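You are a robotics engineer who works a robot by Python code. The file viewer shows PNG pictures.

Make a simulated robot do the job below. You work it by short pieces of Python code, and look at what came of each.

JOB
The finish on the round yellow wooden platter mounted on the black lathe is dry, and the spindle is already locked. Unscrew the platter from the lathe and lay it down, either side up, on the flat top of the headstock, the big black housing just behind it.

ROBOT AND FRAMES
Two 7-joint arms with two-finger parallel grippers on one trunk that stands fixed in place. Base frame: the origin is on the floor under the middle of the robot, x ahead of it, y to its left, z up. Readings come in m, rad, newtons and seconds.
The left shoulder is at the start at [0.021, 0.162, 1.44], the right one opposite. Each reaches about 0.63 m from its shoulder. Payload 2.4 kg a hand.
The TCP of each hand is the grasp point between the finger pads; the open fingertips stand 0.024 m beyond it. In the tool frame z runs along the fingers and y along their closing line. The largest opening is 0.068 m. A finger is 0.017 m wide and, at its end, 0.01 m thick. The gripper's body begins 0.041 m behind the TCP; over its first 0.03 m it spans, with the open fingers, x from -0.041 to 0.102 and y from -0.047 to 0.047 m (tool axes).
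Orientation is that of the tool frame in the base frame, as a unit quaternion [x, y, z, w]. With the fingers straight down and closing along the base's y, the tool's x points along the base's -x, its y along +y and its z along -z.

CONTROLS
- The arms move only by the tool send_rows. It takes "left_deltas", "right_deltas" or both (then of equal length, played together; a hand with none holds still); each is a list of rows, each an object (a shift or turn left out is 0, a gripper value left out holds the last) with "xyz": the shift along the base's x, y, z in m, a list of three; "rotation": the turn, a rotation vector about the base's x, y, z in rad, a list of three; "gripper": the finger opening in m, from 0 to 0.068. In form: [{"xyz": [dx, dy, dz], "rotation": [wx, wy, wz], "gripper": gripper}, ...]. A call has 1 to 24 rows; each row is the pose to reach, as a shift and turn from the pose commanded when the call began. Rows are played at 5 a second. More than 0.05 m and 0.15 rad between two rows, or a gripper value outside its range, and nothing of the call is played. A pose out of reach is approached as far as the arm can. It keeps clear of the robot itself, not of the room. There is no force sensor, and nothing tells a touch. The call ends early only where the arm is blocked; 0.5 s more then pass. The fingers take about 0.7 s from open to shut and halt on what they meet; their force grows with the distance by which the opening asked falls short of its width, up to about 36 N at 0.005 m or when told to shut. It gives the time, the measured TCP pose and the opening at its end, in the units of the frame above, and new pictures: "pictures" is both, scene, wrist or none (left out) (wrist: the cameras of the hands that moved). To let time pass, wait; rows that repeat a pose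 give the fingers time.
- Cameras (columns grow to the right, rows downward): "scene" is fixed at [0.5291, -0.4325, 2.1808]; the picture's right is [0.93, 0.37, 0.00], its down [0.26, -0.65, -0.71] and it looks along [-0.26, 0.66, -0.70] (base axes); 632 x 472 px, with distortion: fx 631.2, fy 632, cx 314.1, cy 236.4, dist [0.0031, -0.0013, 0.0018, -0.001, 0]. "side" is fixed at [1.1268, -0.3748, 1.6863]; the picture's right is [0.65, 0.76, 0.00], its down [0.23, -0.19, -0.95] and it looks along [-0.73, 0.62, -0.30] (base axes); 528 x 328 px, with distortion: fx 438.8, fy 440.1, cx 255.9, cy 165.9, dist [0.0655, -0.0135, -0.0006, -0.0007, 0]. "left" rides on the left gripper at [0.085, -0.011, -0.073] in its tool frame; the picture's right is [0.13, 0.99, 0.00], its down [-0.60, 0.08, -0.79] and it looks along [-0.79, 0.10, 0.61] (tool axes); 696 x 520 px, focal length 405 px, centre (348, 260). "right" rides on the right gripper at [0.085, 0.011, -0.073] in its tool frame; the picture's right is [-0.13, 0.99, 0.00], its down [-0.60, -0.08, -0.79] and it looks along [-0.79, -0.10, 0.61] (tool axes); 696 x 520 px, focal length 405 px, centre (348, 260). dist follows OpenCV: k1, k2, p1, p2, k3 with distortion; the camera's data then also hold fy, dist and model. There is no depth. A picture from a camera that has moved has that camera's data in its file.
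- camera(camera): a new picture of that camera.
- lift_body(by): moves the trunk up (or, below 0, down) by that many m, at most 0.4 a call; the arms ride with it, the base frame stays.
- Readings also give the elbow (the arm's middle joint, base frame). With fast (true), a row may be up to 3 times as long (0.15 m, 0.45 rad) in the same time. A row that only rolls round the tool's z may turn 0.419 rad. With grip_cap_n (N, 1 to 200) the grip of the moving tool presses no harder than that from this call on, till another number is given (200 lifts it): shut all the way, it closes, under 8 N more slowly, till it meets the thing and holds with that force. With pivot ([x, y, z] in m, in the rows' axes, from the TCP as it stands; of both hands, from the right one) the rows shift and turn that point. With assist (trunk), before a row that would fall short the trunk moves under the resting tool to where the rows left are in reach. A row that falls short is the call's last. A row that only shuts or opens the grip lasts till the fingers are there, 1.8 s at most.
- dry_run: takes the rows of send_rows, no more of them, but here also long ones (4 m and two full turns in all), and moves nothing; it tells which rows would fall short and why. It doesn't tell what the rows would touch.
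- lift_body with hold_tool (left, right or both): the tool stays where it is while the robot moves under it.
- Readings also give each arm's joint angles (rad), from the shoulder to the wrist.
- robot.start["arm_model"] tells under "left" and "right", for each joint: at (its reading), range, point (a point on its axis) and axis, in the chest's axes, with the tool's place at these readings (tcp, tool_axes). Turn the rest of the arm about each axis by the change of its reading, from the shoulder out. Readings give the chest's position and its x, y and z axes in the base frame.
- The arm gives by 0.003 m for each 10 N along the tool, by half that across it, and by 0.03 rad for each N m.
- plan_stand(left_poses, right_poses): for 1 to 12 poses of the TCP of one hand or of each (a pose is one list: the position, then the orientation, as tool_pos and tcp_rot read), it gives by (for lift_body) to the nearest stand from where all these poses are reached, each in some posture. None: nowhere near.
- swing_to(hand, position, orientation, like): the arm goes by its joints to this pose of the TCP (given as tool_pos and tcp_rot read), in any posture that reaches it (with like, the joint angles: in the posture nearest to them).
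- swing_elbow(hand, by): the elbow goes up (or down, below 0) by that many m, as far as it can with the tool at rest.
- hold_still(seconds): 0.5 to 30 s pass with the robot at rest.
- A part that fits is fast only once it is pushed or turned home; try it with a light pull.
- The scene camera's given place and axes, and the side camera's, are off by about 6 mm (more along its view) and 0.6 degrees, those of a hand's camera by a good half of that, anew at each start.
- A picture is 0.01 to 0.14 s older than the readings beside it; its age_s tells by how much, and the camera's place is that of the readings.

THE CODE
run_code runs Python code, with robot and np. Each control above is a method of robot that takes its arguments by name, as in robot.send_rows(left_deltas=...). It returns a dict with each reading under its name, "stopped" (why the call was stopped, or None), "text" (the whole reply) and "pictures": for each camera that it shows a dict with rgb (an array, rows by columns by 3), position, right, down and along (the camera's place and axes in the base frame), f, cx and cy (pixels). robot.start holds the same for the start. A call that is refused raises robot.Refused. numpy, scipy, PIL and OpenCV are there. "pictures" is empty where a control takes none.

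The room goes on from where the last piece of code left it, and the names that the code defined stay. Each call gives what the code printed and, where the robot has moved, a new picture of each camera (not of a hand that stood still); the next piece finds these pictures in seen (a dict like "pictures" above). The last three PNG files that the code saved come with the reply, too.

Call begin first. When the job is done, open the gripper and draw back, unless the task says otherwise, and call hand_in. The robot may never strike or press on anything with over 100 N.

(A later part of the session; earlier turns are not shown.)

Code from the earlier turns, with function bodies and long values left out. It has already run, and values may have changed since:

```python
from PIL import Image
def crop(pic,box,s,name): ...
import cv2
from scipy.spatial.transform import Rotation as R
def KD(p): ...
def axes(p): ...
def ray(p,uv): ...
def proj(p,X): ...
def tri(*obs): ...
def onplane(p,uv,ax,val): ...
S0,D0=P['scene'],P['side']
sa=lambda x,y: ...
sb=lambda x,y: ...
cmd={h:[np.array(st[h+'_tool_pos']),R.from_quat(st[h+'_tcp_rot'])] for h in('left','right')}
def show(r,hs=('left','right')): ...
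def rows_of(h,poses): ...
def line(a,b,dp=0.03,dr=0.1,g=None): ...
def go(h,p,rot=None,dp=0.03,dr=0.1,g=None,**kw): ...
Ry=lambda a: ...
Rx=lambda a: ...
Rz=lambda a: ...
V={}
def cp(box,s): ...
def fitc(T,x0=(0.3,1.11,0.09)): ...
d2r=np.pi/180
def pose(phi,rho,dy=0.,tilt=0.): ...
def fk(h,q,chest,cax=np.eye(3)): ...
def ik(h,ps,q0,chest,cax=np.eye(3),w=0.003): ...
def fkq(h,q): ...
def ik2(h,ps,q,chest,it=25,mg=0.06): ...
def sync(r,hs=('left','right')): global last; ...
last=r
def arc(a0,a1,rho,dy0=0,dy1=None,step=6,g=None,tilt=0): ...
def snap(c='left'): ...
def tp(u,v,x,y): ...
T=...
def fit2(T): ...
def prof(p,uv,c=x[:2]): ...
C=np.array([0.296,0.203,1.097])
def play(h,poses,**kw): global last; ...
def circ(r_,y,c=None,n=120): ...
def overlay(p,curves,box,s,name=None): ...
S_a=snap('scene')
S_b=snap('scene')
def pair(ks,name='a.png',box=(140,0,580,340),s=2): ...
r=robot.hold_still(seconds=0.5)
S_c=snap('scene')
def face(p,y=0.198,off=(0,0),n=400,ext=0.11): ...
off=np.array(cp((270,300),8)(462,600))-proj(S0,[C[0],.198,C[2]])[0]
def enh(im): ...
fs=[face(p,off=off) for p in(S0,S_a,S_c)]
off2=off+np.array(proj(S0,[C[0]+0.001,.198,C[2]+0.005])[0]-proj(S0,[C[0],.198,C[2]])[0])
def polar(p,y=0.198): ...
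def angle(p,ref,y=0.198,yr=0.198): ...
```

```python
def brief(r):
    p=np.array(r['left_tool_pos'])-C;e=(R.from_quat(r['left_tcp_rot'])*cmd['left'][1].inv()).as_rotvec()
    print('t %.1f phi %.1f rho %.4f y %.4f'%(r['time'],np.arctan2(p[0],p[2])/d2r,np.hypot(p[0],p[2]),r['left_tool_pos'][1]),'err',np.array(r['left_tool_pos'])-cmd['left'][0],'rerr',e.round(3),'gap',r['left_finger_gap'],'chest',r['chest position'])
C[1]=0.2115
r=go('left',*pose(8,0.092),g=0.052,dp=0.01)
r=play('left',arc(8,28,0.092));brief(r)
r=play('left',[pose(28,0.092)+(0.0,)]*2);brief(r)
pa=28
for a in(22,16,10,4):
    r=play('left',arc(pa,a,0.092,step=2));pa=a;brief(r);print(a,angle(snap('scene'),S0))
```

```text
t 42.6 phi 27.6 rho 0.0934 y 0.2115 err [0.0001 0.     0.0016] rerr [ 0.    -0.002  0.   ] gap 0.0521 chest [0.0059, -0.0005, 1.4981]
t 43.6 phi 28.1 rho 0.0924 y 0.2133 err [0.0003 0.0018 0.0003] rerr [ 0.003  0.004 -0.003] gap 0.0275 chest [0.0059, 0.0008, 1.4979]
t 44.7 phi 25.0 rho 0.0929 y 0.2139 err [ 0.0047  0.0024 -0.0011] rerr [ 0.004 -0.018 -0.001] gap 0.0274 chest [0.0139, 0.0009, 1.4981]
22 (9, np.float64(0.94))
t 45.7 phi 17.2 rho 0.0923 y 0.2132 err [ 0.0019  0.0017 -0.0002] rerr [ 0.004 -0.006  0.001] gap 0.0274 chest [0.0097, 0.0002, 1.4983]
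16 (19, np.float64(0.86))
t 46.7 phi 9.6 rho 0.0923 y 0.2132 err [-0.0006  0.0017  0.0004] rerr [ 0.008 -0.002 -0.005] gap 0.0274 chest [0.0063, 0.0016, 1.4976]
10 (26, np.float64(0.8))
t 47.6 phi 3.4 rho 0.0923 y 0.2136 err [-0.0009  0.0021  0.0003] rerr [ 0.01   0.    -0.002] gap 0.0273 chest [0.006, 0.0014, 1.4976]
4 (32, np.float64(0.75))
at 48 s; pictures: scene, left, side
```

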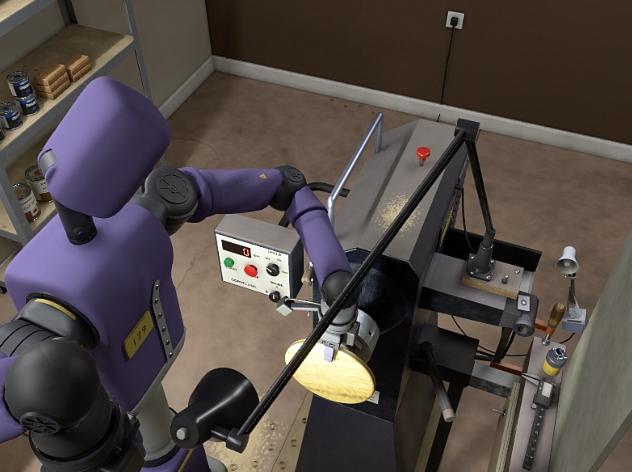

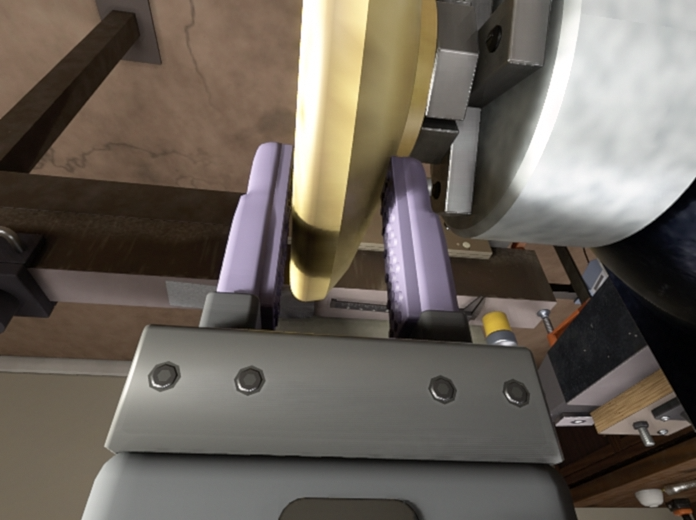

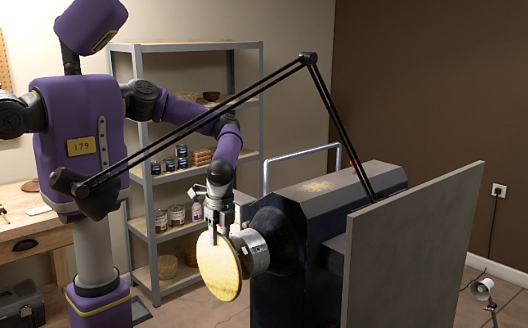

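```python
C[1]=0.213
ps=arc(4,-44,0.092,step=4)
print(robot.dry_run(left_deltas=rows_of('left',ps))['text'])
for a in(-12,-28,-40):
    r=play('left',arc(pa,a,0.092,step=4));pa=a;brief(r);print(a,angle(snap('scene'),S0),r['left_joint angles'],r['left_elbow'])
    if not r['ok']:break
```

```text
every row is in reach
t 48.8 phi -11.7 rho 0.0908 y 0.2133 err [ 0.0007  0.0003 -0.0011] rerr [ 0.006 -0.003  0.003] gap 0.0266 chest [0.0073, -0.0008, 1.5017]
-12 (51, np.float64(0.49)) [0.834, 1.192, -1.417, 2.136, 0.84, -1.168, 1.073] [0.1063, 0.3742, 1.4288]
t 50.0 phi -26.5 rho 0.0922 y 0.2129 err [ 0.0021 -0.0001  0.0013] rerr [ 0.009 -0.002  0.004] gap 0.026 chest [0.0084, -0.0017, 1.5012]
-28 (68, np.float64(0.41)) [0.614, 1.293, -1.466, 2.306, 0.25, -1.04, 1.412] [0.0734, 0.3856, 1.4302]
t 51.0 phi -38.4 rho 0.0908 y 0.2132 err [0.0027 0.0002 0.0006] rerr [ 0.01  -0.002  0.008] gap 0.0261 chest [0.0083, -0.0019, 1.5012]
-40 (79, np.float64(0.3)) [0.419, 1.292, -1.504, 2.302, -0.26, -1.031, 1.691] [0.0608, 0.3844, 1.4212]
at 51 s; pictures: scene, left, side
```

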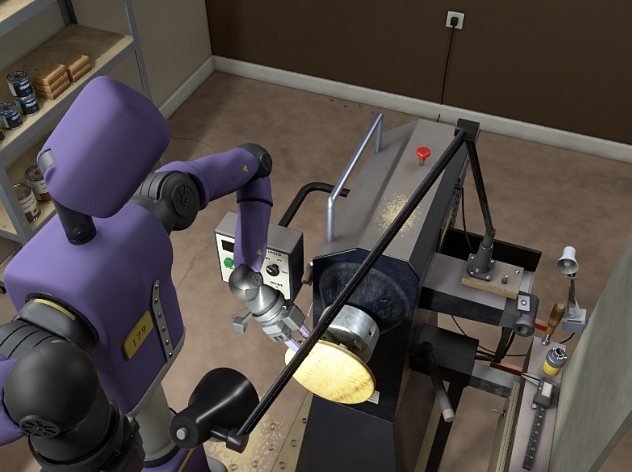

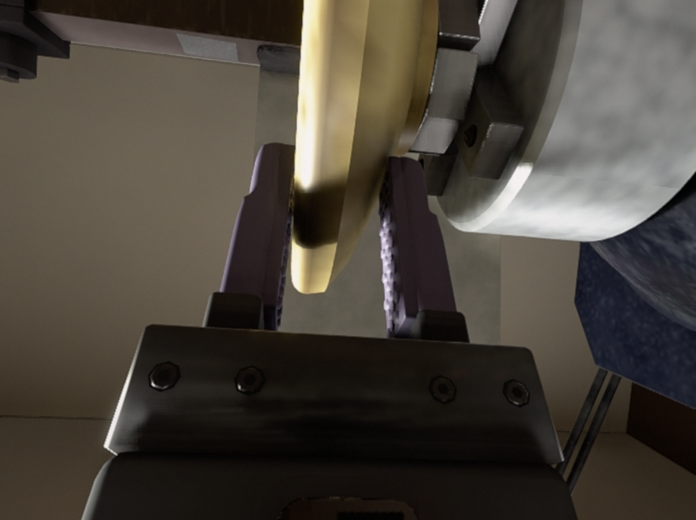

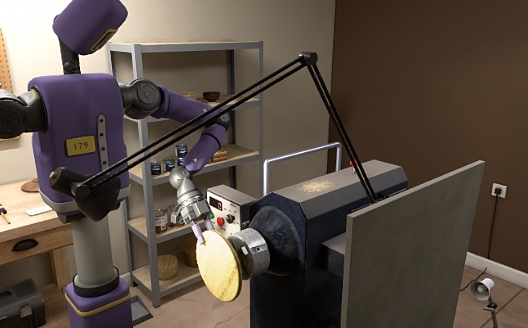

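```python
a0=snap()
r=play('left',[pose(-39,0.092,-0.003)]*3);brief(r)
a1=snap()
r=play('left',[pose(-39,0.092,0)]*2);brief(r)
pair([a0,a1],'a.png',(270,0,500,240),3.5)
```

```text
t 51.6 phi -38.2 rho 0.0909 y 0.2131 err [ 0.0017  0.0031 -0.0001] rerr [ 0.009 -0.005  0.005] gap 0.026 chest [0.0064, 0.001, 1.5012]
t 52.2 phi -38.2 rho 0.0909 y 0.2131 err [0.0017 0.0001 0.    ] rerr [ 0.011 -0.003  0.006] gap 0.026 chest [0.0066, 0.0001, 1.5]
at 52 s; pictures: scene, side, a.png
```

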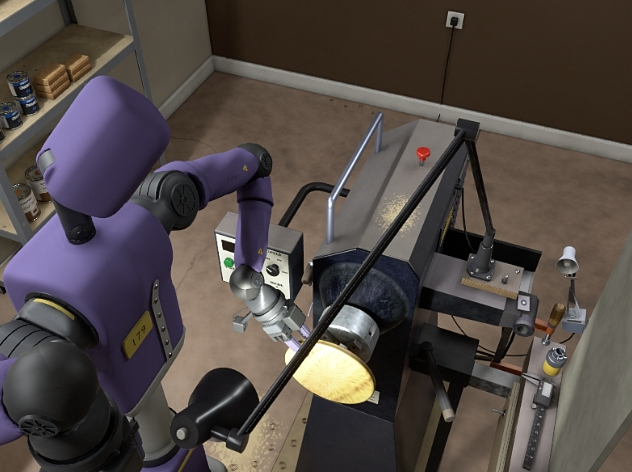

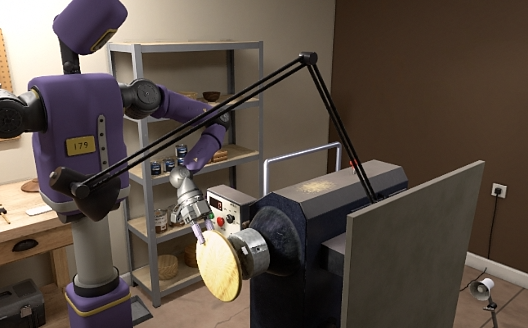

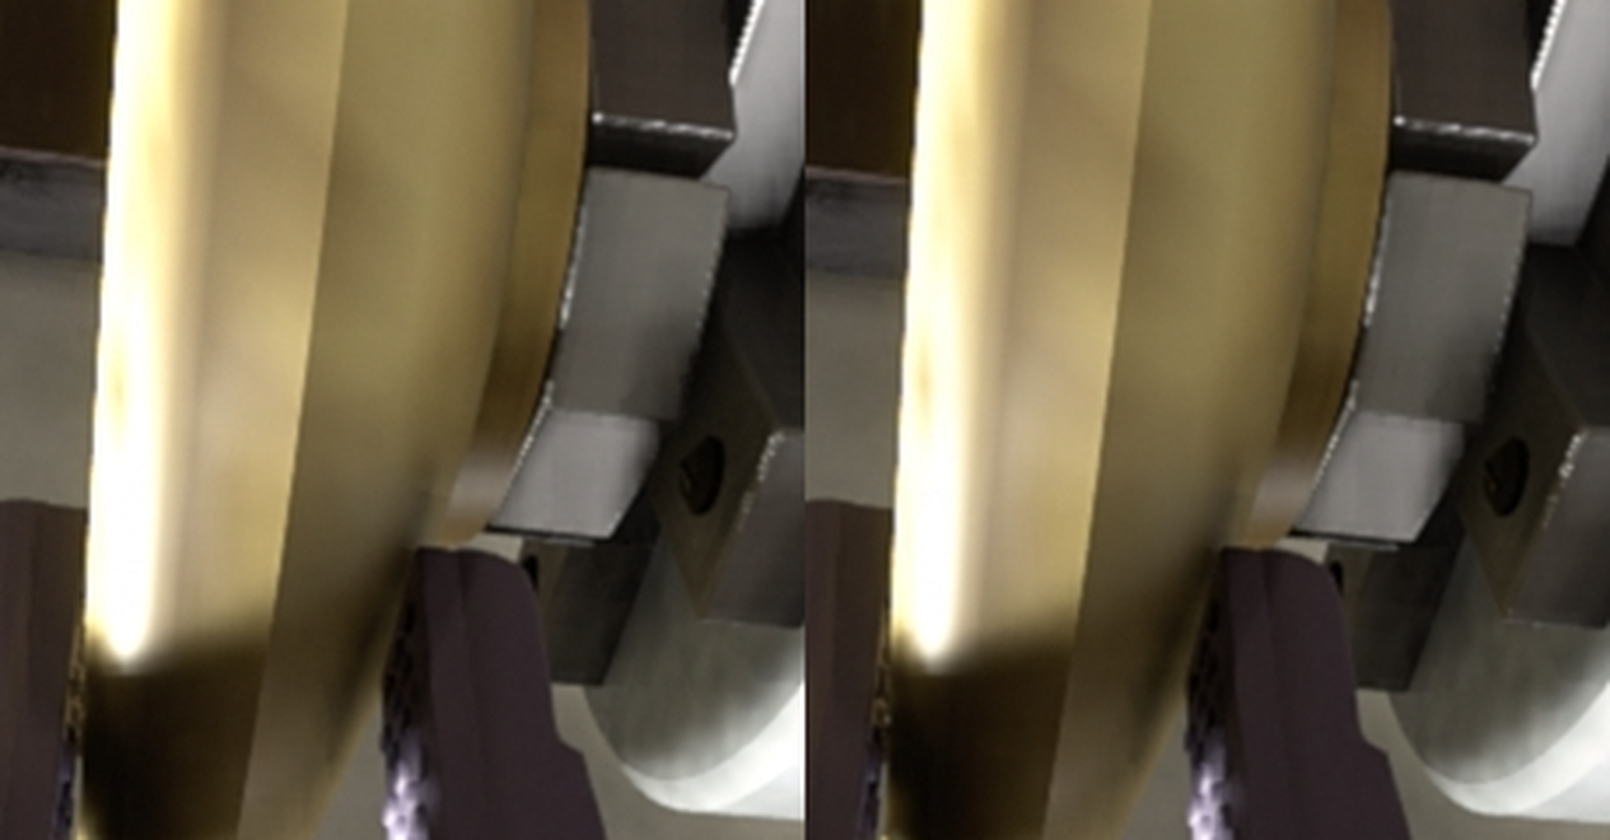

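```python
r=play('left',[pose(-38.5,0.092)+(0.052,)]*2);brief(r)
K_=[]
pa=-38.5
for a in(-38.5,-5,28):
    r=play('left',arc(pa,a,0.092,step=7));pa=a;r=robot.hold_still(seconds=0.5);brief(r);K_.append(snap())
print(angle(snap('scene'),S0))
pair(K_,'a.png',(270,260,350,320),7)
pair(K_,'b.png',(230,0,500,320),2)
```

```text
t 53.2 phi -38.3 rho 0.0927 y 0.2135 err [-0.0001  0.0005  0.0008] rerr [-0.005 -0.001  0.002] gap 0.0523 chest [0.0047, 0.0005, 1.5016]
t 54.7 phi -38.2 rho 0.0926 y 0.2131 err [-0.      0.0001  0.0008] rerr [-0.004 -0.003  0.001] gap 0.0523 chest [0.0046, 0.0008, 1.5005]
t 56.8 phi -3.8 rho 0.0926 y 0.2128 err [ 0.0019 -0.0002  0.0008] rerr [0.    0.001 0.   ] gap 0.0523 chest [0.0061, -0.0001, 1.4994]
t 59.5 phi 27.6 rho 0.0922 y 0.2131 err [-0.0005  0.0001  0.0005] rerr [0. 0. 0.] gap 0.0523 chest [0.0058, -0.0011, 1.4998]
(67, np.float64(0.31))
at 60 s; pictures: scene, left, side, a.png, b.png
```

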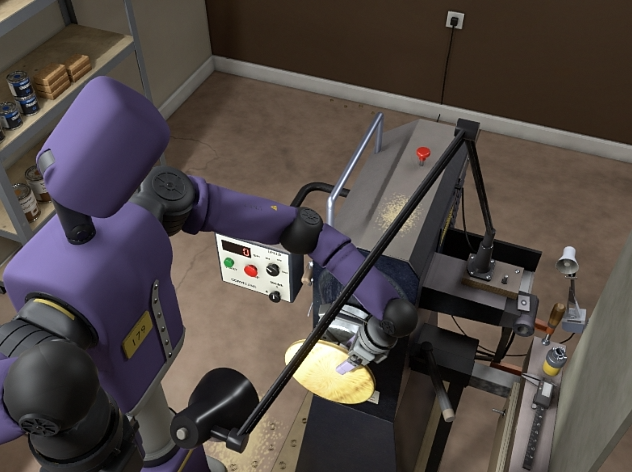

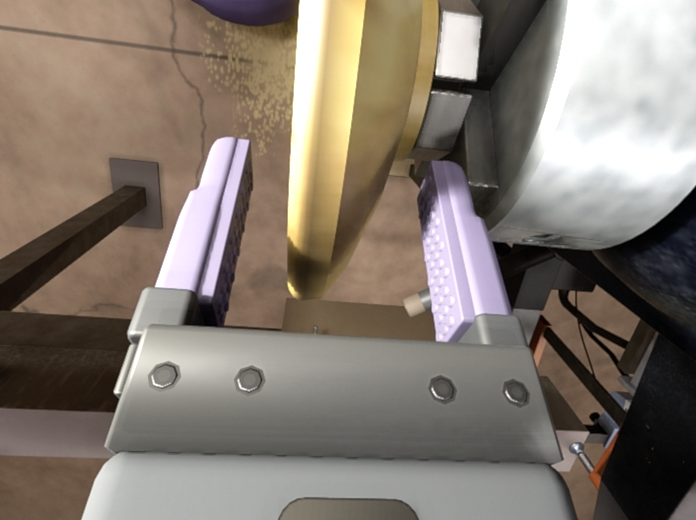

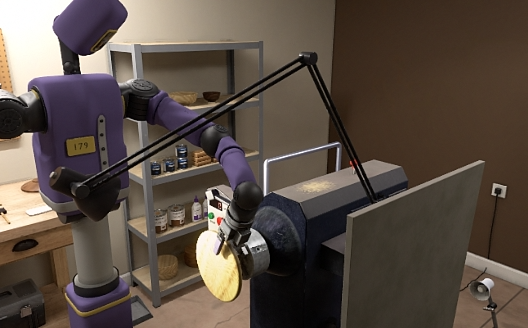

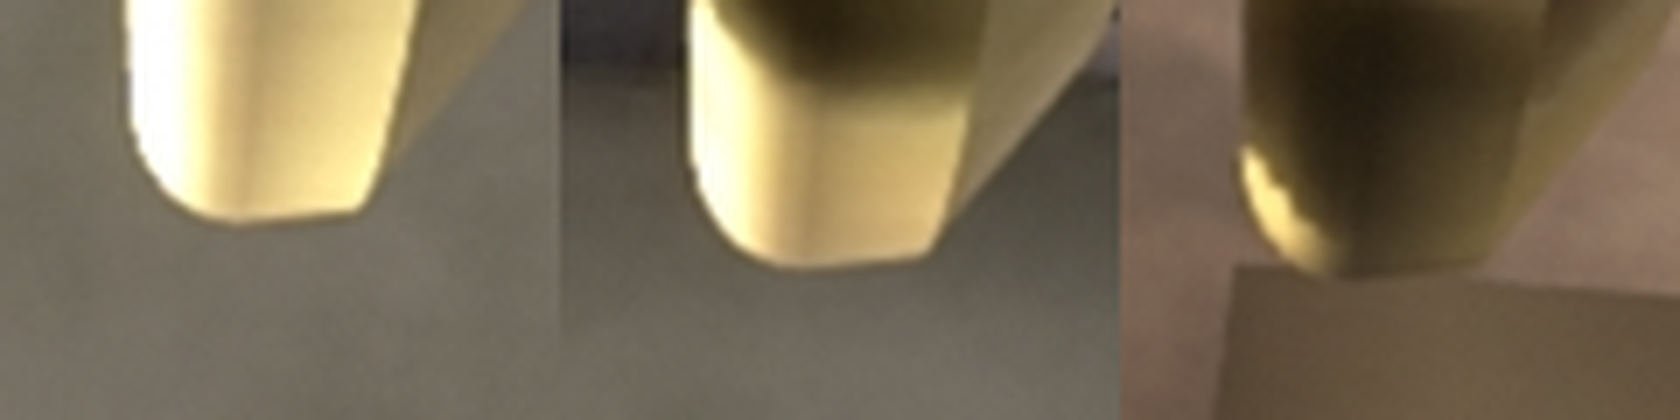

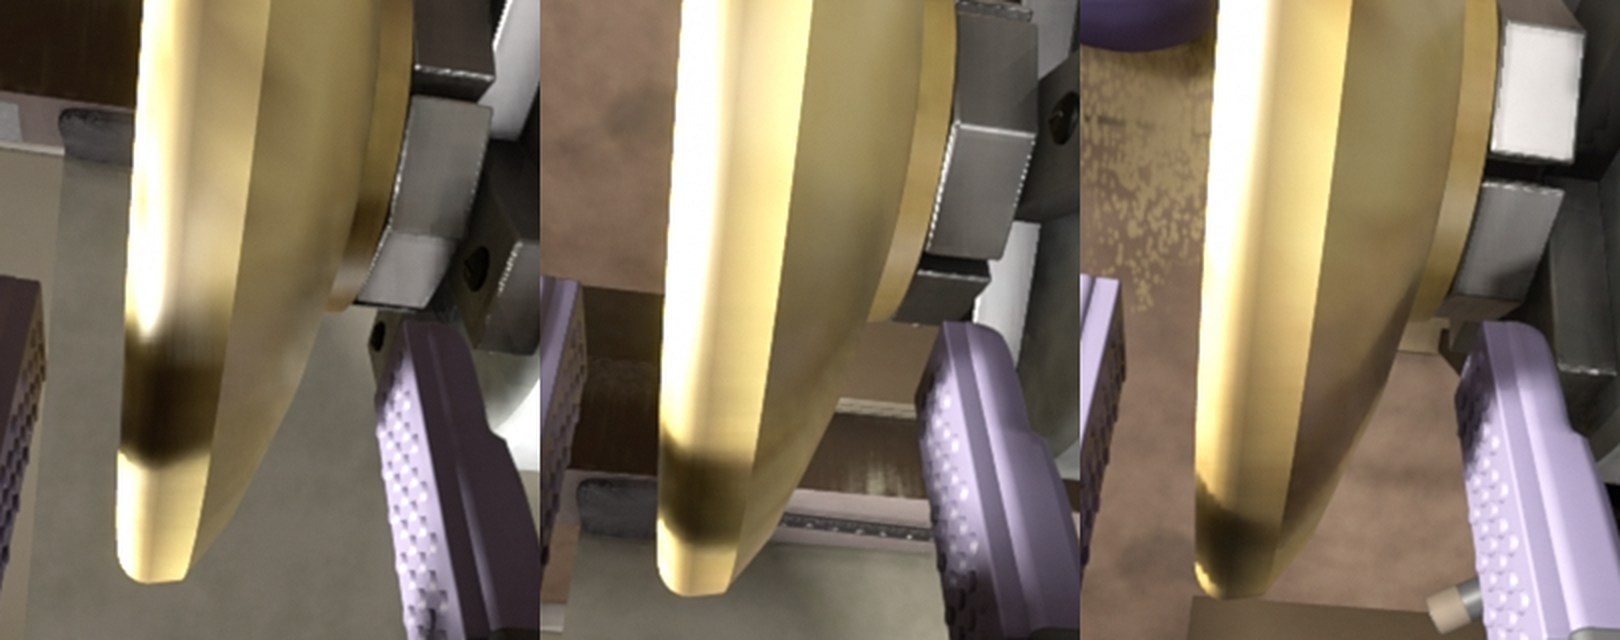

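```python
ck=lambda x,y:(270+((x%560)+.5)/7-.5,260+(y+.5)/7-.5)
T2=T+[(K_[0],ck(238,224)),(K_[1],ck(800,268)),(K_[2],ck(1345,279))]
print(*fit2(T2),sep='\n')
print(*fitc(T2[-3:]),sep='\n')
Sn=seen['scene']
best=[]
base=off2.copy()
for du in np.arange(-3,3.1,1):
  for dv in np.arange(-3,3.1,1):
    off2=base+[du,dv];k,s=angle(Sn,S0);best.append((s,k,du,dv))
best.sort(reverse=True);print(best[:5]);off2=base+best[0][2:]
```

```text
[ 0.2986  1.0973  0.0952 -0.0002  0.0006 -0.0103]
[-0.2966  1.2142  1.3511 -2.7103  0.0644  0.4725  0.3804 -0.4735 -0.2995 -1.2076  1.5049 -0.0699  0.211  -1.7109]
[0.001  0.0015 0.0005 0.0014 0.0013 0.0015]
[0.2972 1.093  0.0978]
[0. 0. 0.]
[[0.2873 0.2029 1.1903]
 [0.3416 0.2035 1.1802]
 [0.3817 0.2012 1.1423]]
[(np.float64(0.67), 76, np.float64(0.0), np.float64(2.0)), (np.float64(0.52), 77, np.float64(1.0), np.float64(3.0)), (np.float64(0.51), 74, np.float64(-1.0), np.float64(1.0)), (np.float64(0.5), 75, np.float64(-1.0), np.float64(2.0)), (np.float64(0.49), 76, np.float64(1.0), np.float64(2.0))]
at 60 s; pictures: none, as the robot has not moved
```

```python
C[0]=0.298;C[2]=1.0968;C[1]=0.2165
RHO=0.075;A0=28;A1=-38;pitch=0.003;total=76
log=[]
def stroke(a1=None,verbose=True):
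    global total
    a1=A1 if a1 is None else a1
    r=go('left',*pose(A0,RHO),dp=0.01)
    r=play('left',[pose(A0,RHO)+(0.0,)]*2)
    if verbose:brief(r)
    ys=r['left_tool_pos'][1];g0=r['left_finger_gap']
    if abs(ys-C[1])<0.004: C[1]=ys
    else: print('odd y');return 'odd'
    d=-pitch*(A0-a1)/360
    r=play('left',arc(A0,a1,RHO,0,d,step=4));C[1]+=d
    if verbose:brief(r)
    if not r['ok']:return 'short'
    total+=A0-a1
    y1=r['left_tool_pos'][1];V['e0']=snap()
    r=play('left',[pose(a1+.5,RHO,-0.003)]*3)
    if verbose:brief(r)
    y2=r['left_tool_pos'][1];V['e1']=snap()
    log.append((total,ys,y1,y2,g0,r['left_finger_gap']));print('total %d y start %.4f end %.4f pulled %.4f gap %.4f %.4f'%log[-1])
    if y1-y2>0.0012 or abs(g0-r['left_finger_gap'])>0.002:return 'free?'
    r=play('left',[pose(a1+.5,RHO)]*2)
    return 'held'
def back(a1=None):
    a1=A1 if a1 is None else a1
    r=play('left',[pose(a1+.5,RHO)+(0.050,)]*2)
    r=play('left',arc(a1+.5,A0,RHO,step=7));return r
print(stroke());pair(['e0','e1'],'a.png',(270,0,500,340),3)
```

```text
t 61.3 phi 27.1 rho 0.0762 y 0.2152 err [-0.0005 -0.0013  0.0016] rerr [ 0.011  0.002 -0.005] gap 0.0327 chest [0.0049, -0.0022, 1.4999]
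t 65.1 phi -36.6 rho 0.0748 y 0.2149 err [0.0016 0.0003 0.0009] rerr [ 0.016 -0.009  0.008] gap 0.0324 chest [0.0082, -0.0002, 1.4994]
t 65.9 phi -36.6 rho 0.0748 y 0.2148 err [0.0011 0.0031 0.0006] rerr [ 0.02  -0.012  0.009] gap 0.032 chest [0.0085, 0.0016, 1.4998]
total 142 y start 0.2152 end 0.2149 pulled 0.2148 gap 0.0327 0.0320
held
at 66 s; pictures: scene, left, side, a.png
```

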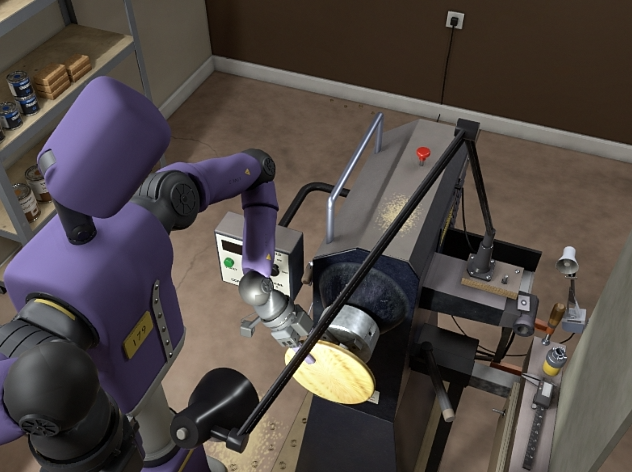

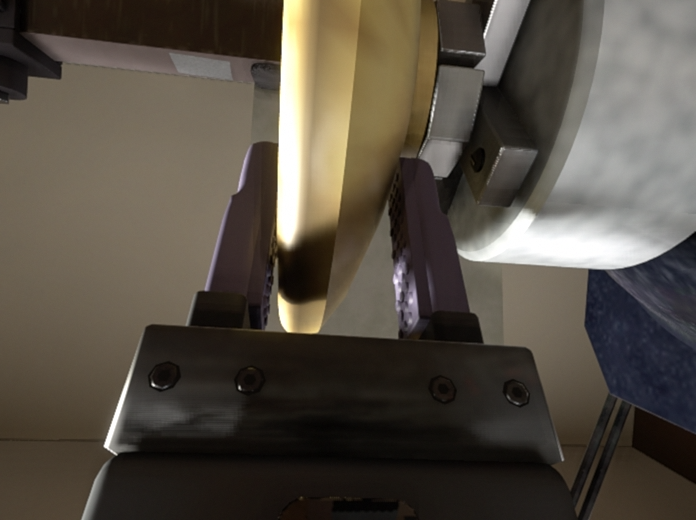

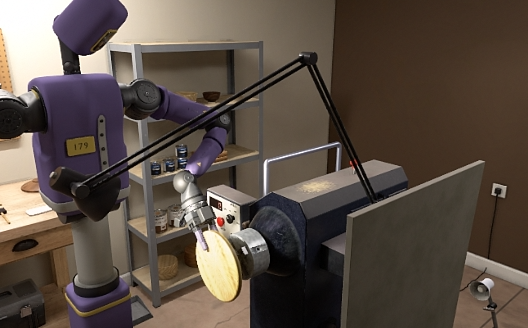

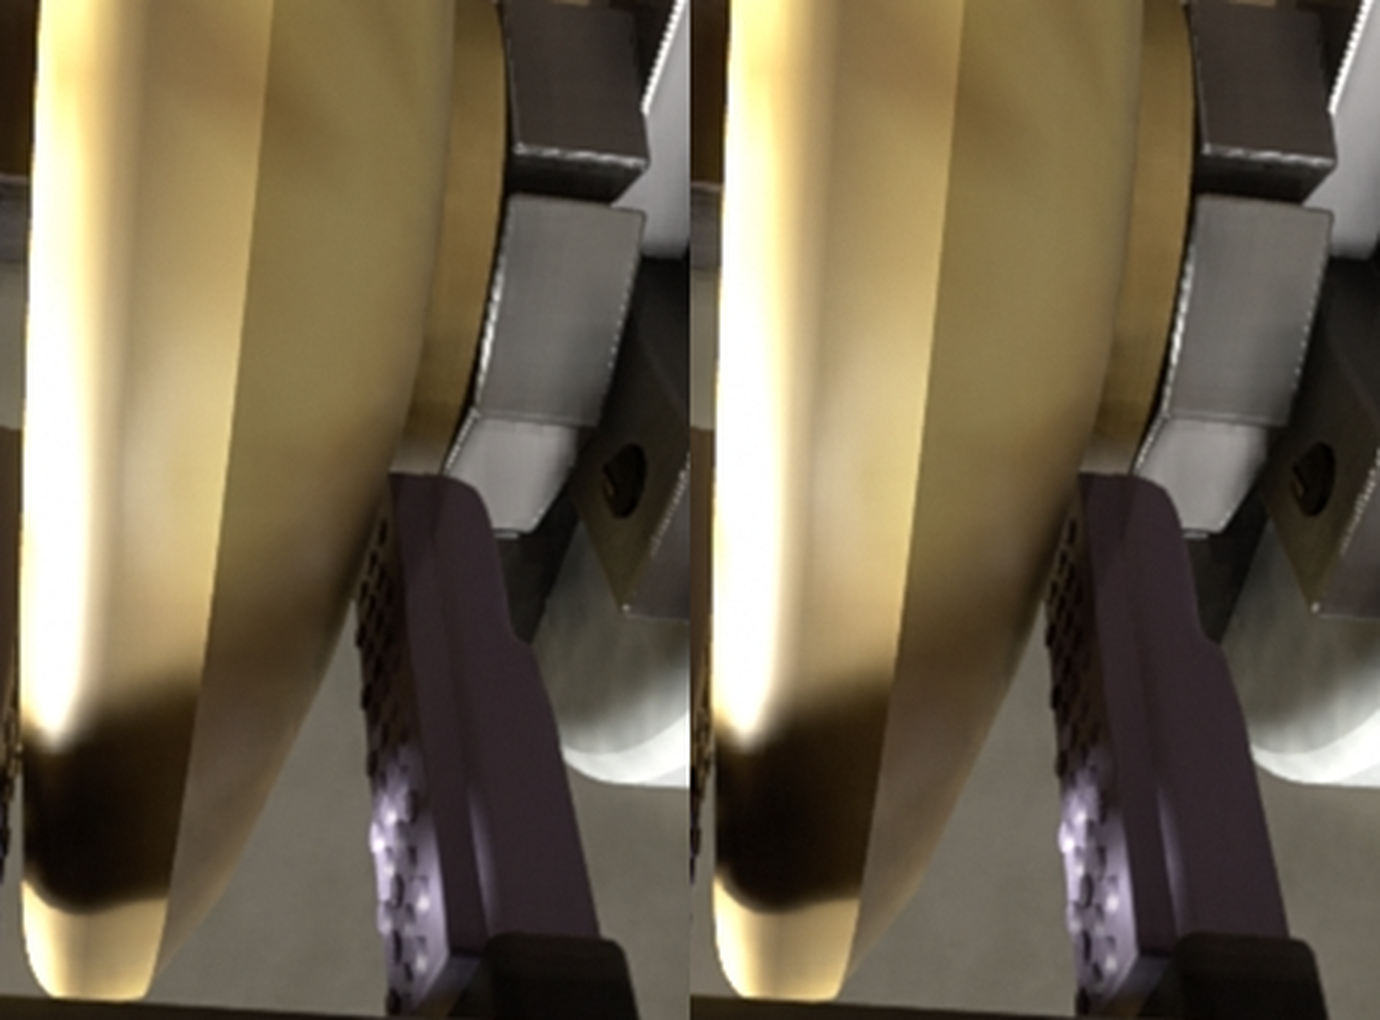

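```python
def back(a1=None):
    global total
    a1=A1 if a1 is None else a1
    r=play('left',arc(a1+.5,a1+4,RHO,step=2)+[pose(a1+4,RHO)]);total-=3
    r=play('left',[pose(a1+4,RHO)+(0.050,)]*2)
    r=play('left',arc(a1+4,A0,RHO,step=7));return r
E=[]
for i in range(3):
    r=back(); 
    if not r['ok']:break
    print('angle',angle(snap('scene'),S0),total)
    s=stroke(verbose=False);E.append(V['e1']);print(s)
    if s!='held':break
brief(last)
pair(E,'a.png',(370,0,510,200),4)
```

```text
angle (138, np.float64(0.43)) 139
total 205 y start 0.2142 end 0.2146 pulled 0.2145 gap 0.0330 0.0320
held
angle (205, np.float64(0.42)) 202
total 268 y start 0.2151 end 0.2145 pulled 0.2144 gap 0.0333 0.0327
held
angle (263, np.float64(0.59)) 265
total 331 y start 0.2135 end 0.2121 pulled 0.2121 gap 0.0336 0.0326
held
t 98.5 phi -36.5 rho 0.0743 y 0.2121 err [ 0.0015 -0.0008  0.0002] rerr [ 0.014 -0.012  0.013] gap 0.0326 chest [0.0073, -0.0015, 1.4992]
at 98 s; pictures: scene, side, a.png
```

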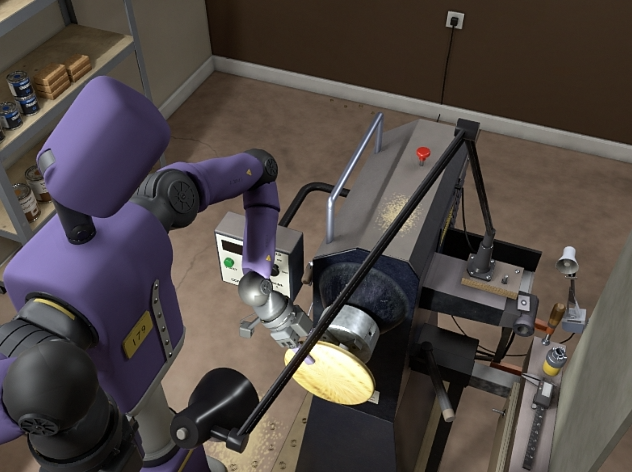

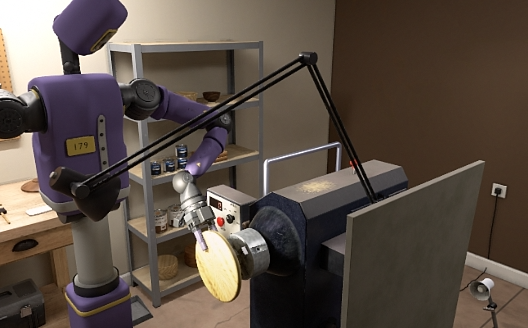

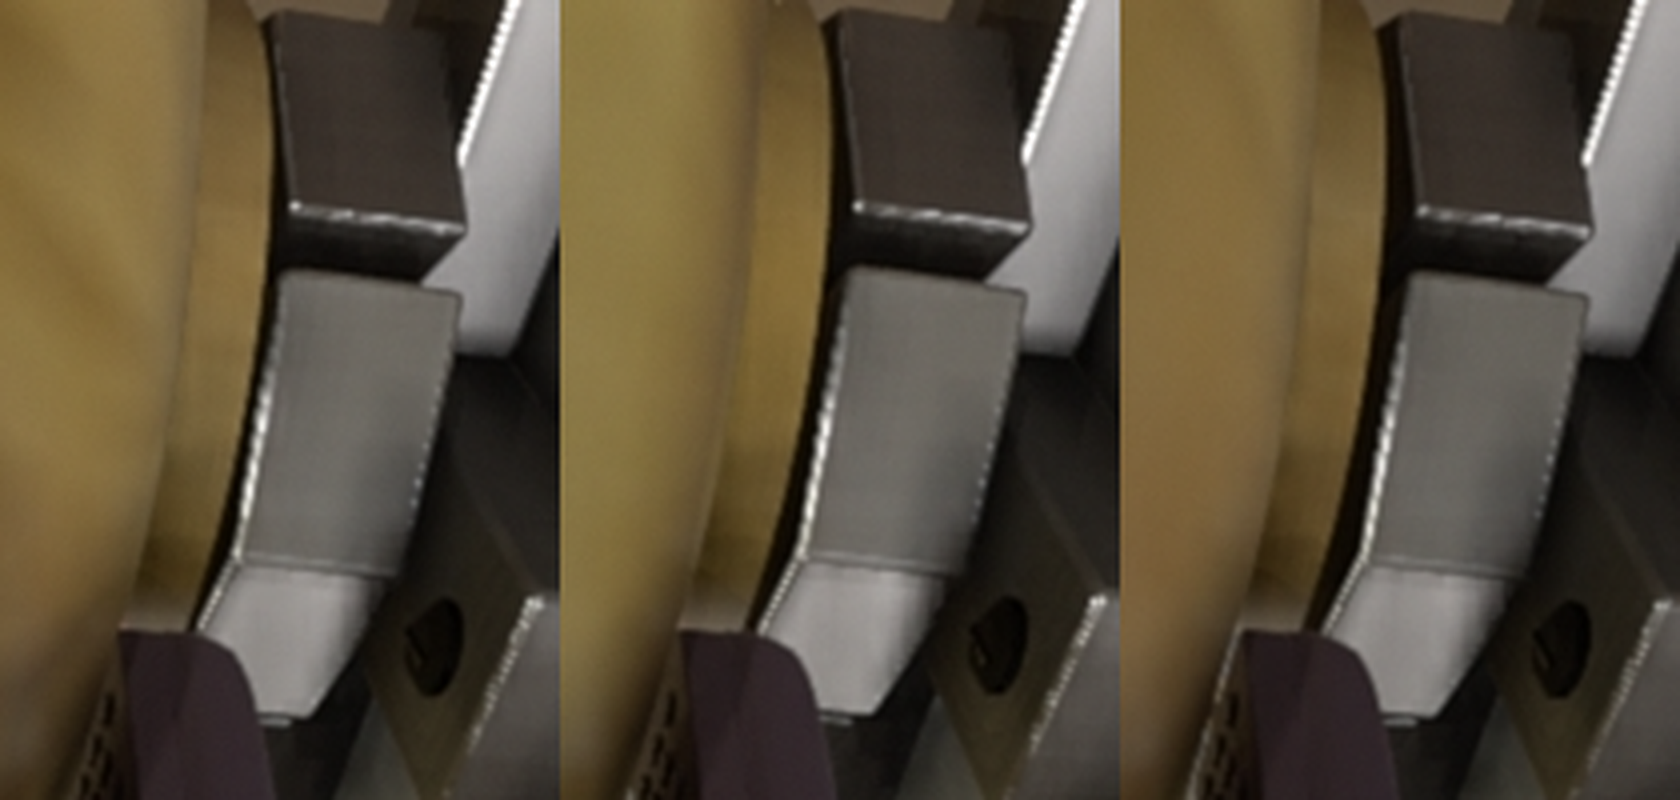

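```python
def shift(a,b,box=(450,30,545,210),m=16):
    g=lambda p:cv2.cvtColor(p['rgb'],cv2.COLOR_RGB2GRAY).astype('f4')
    t=g(a)[box[1]:box[3],box[0]:box[2]];s=g(b)[box[1]-m:box[3]+m,box[0]-m:box[2]+m]
    c=cv2.matchTemplate(s,t,cv2.TM_CCOEFF_NORMED);j,i=np.unravel_index(c.argmax(),c.shape);return int(i-m),int(j-m),round(float(c.max()),2)
print(shift(V['e0'],V['e1']))
def run(n):
    global E
    E=[]
    for i in range(n):
        prev=V['e0']
        r=back()
        if not r['ok']:break
        s=stroke(verbose=False)
        sh=shift(V['e0'],V['e1']);sp=shift(prev,V['e0']);E.append(V['e1']);print(s,'pull shift',sh,'vs prev',sp)
        if s!='held' or abs(sh[0])>2 or abs(sh[1])>3 or abs(sp[0])>6 or abs(sp[1])>6:print('STOP');break
    brief(last);print(last['left_joint angles'])
    pair(E,'a.png',(370,0,510,200),3)
run(4)
```

```text
(0, 0, 0.99)
total 394 y start 0.2139 end 0.2120 pulled 0.2119 gap 0.0331 0.0327
held pull shift (0, 0, 0.99) vs prev (1, 0, 0.99)
total 457 y start 0.2131 end 0.2130 pulled 0.2130 gap 0.0336 0.0328
held pull shift (-1, 0, 0.99) vs prev (2, 0, 0.99)
total 520 y start 0.2124 end 0.2120 pulled 0.2119 gap 0.0333 0.0329
held pull shift (-1, 0, 0.99) vs prev (2, 0, 0.99)
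total 583 y start 0.2113 end 0.2095 pulled 0.2094 gap 0.0324 0.0322
held pull shift (0, 0, 0.99) vs prev (3, -2, 0.99)
t 142.2 phi -36.3 rho 0.0754 y 0.2095 err [ 0.0011 -0.0013  0.0013] rerr [ 0.015 -0.012  0.005] gap 0.0322 chest [0.007, -0.0006, 1.4998]
[0.679, 1.236, -1.733, 2.232, -0.169, -1.023, 1.71]
at 142 s; pictures: scene, side, a.png
```

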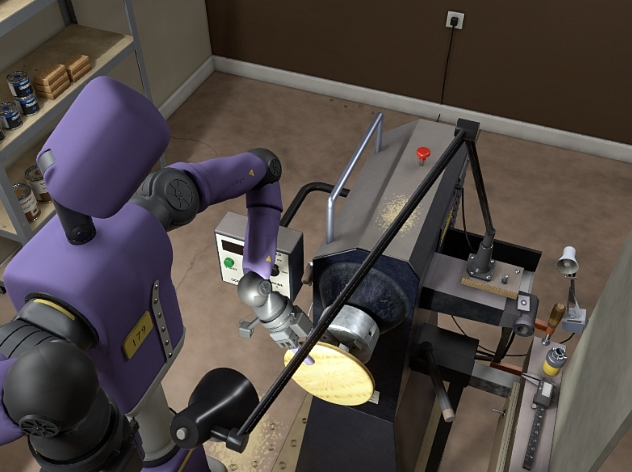

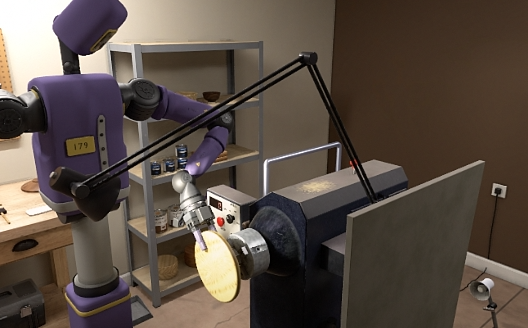

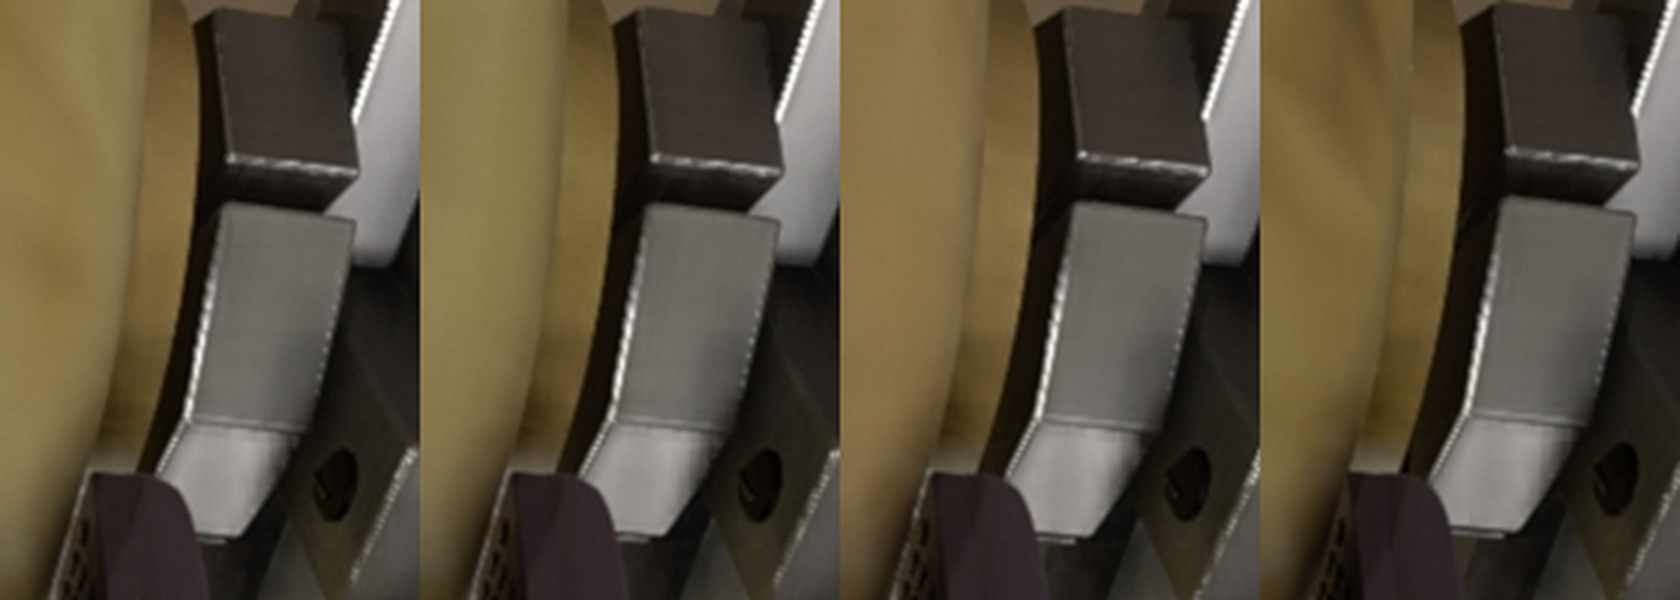

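```python
pitch=0.004
def stroke(a1=None,verbose=True):
    global total
    a1=A1 if a1 is None else a1
    r=go('left',*pose(A0,RHO),dp=0.01)
    r=play('left',[pose(A0,RHO)+(0.0,)]*2)
    ys=r['left_tool_pos'][1];g0=r['left_finger_gap']
    if abs(ys-C[1])<0.004: C[1]=0.5*(C[1]+ys-0.0005)
    else: print('odd y');return 'odd'
    d=-pitch*(A0-a1)/360
    r=play('left',arc(A0,a1,RHO,0,d,step=4));C[1]+=d
    if not r['ok']:return 'short'
    total+=A0-a1
    y1=r['left_tool_pos'][1];V['e0']=snap()
    r=play('left',[pose(a1+.5,RHO,-0.002)]+[pose(a1+.5,RHO,-0.0035)]*3)
    y2=r['left_tool_pos'][1];V['e1']=snap()
    log.append((total,ys,y1,y2,g0,r['left_finger_gap']));print('total %d y start %.4f end %.4f pulled %.4f gap %.4f %.4f'%log[-1],'cmd y %.4f'%C[1])
    if y1-y2>0.001 or abs(g0-r['left_finger_gap'])>0.002:return 'free?'
    r=play('left',[pose(a1+.5,RHO)]*2)
    return 'held'
run(4)
```

```text
total 646 y start 0.2112 end 0.2098 pulled 0.2097 gap 0.0329 0.0321 cmd y 0.2100
held pull shift (-1, 0, 0.99) vs prev (1, 3, 0.99)
total 709 y start 0.2105 end 0.2090 pulled 0.2089 gap 0.0324 0.0319 cmd y 0.2093
held pull shift (0, 0, 0.99) vs prev (0, 2, 0.98)
total 772 y start 0.2093 end 0.2094 pulled 0.2072 gap 0.0327 0.0314 cmd y 0.2083
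free? pull shift (6, 2, 0.97) vs prev (-1, 3, 0.97)
STOP
t 174.9 phi -38.4 rho 0.0772 y 0.2072 err [-0.0022  0.0024  0.001 ] rerr [0.007 0.001 0.004] gap 0.0314 chest [0.0041, 0.0008, 1.5001]
[0.817, 1.21, -1.885, 2.238, -0.159, -1.04, 1.763]
at 175 s; pictures: scene, left, side, a.png
```

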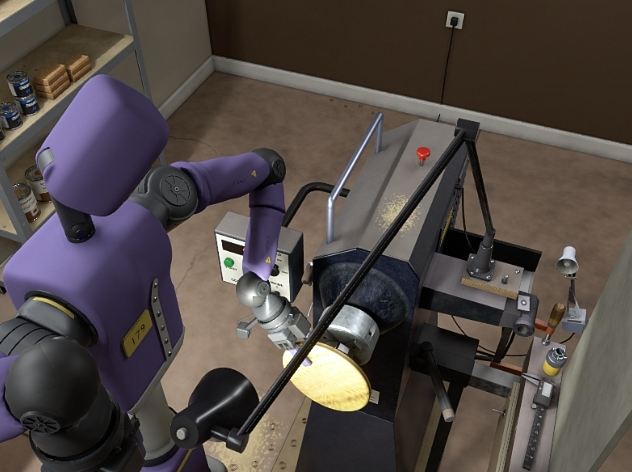

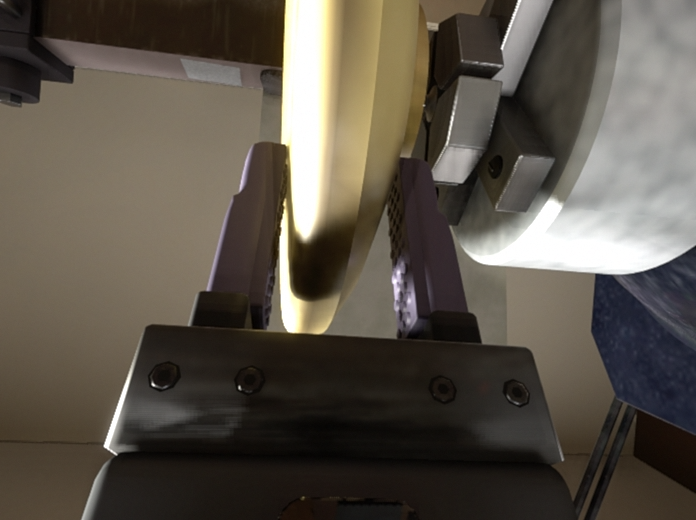

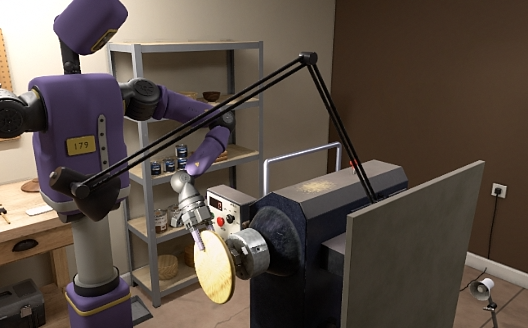

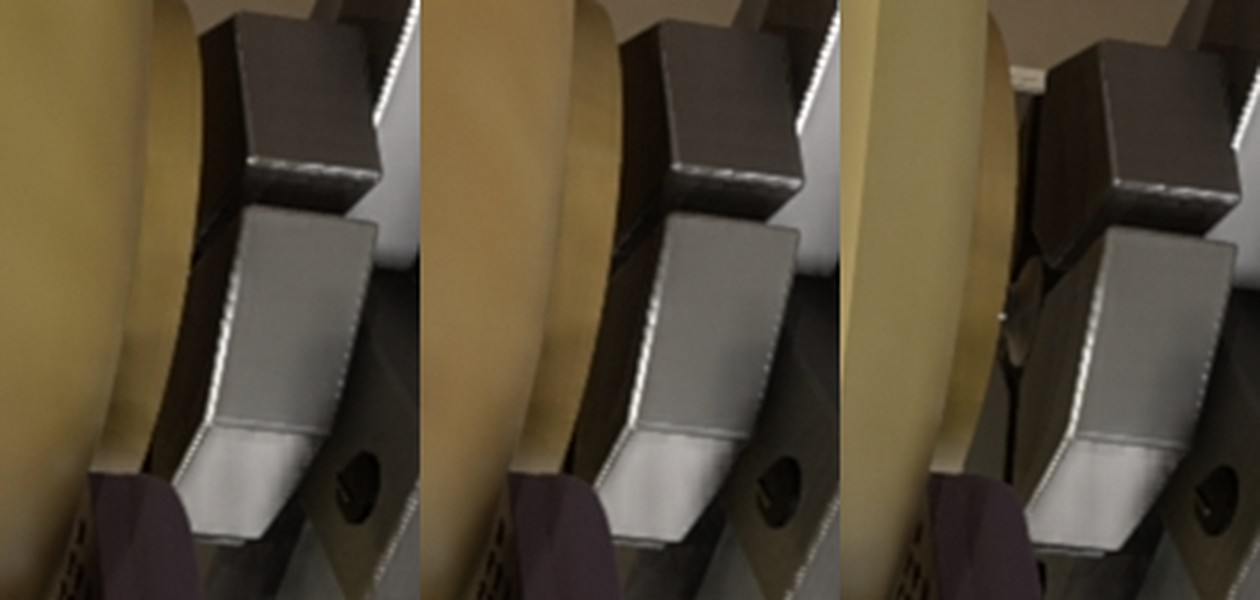

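```python
V['H0']=seen['left']
pair(['e0','e1','H0'],'a.png',(230,0,520,345),2)
pair([seen['scene']],'b.png',(230,270,400,430),6)
pair([seen['side']],'c.png',(160,180,290,315),7)
```

```text
at 175 s; pictures: a.png, b.png, c.png
```

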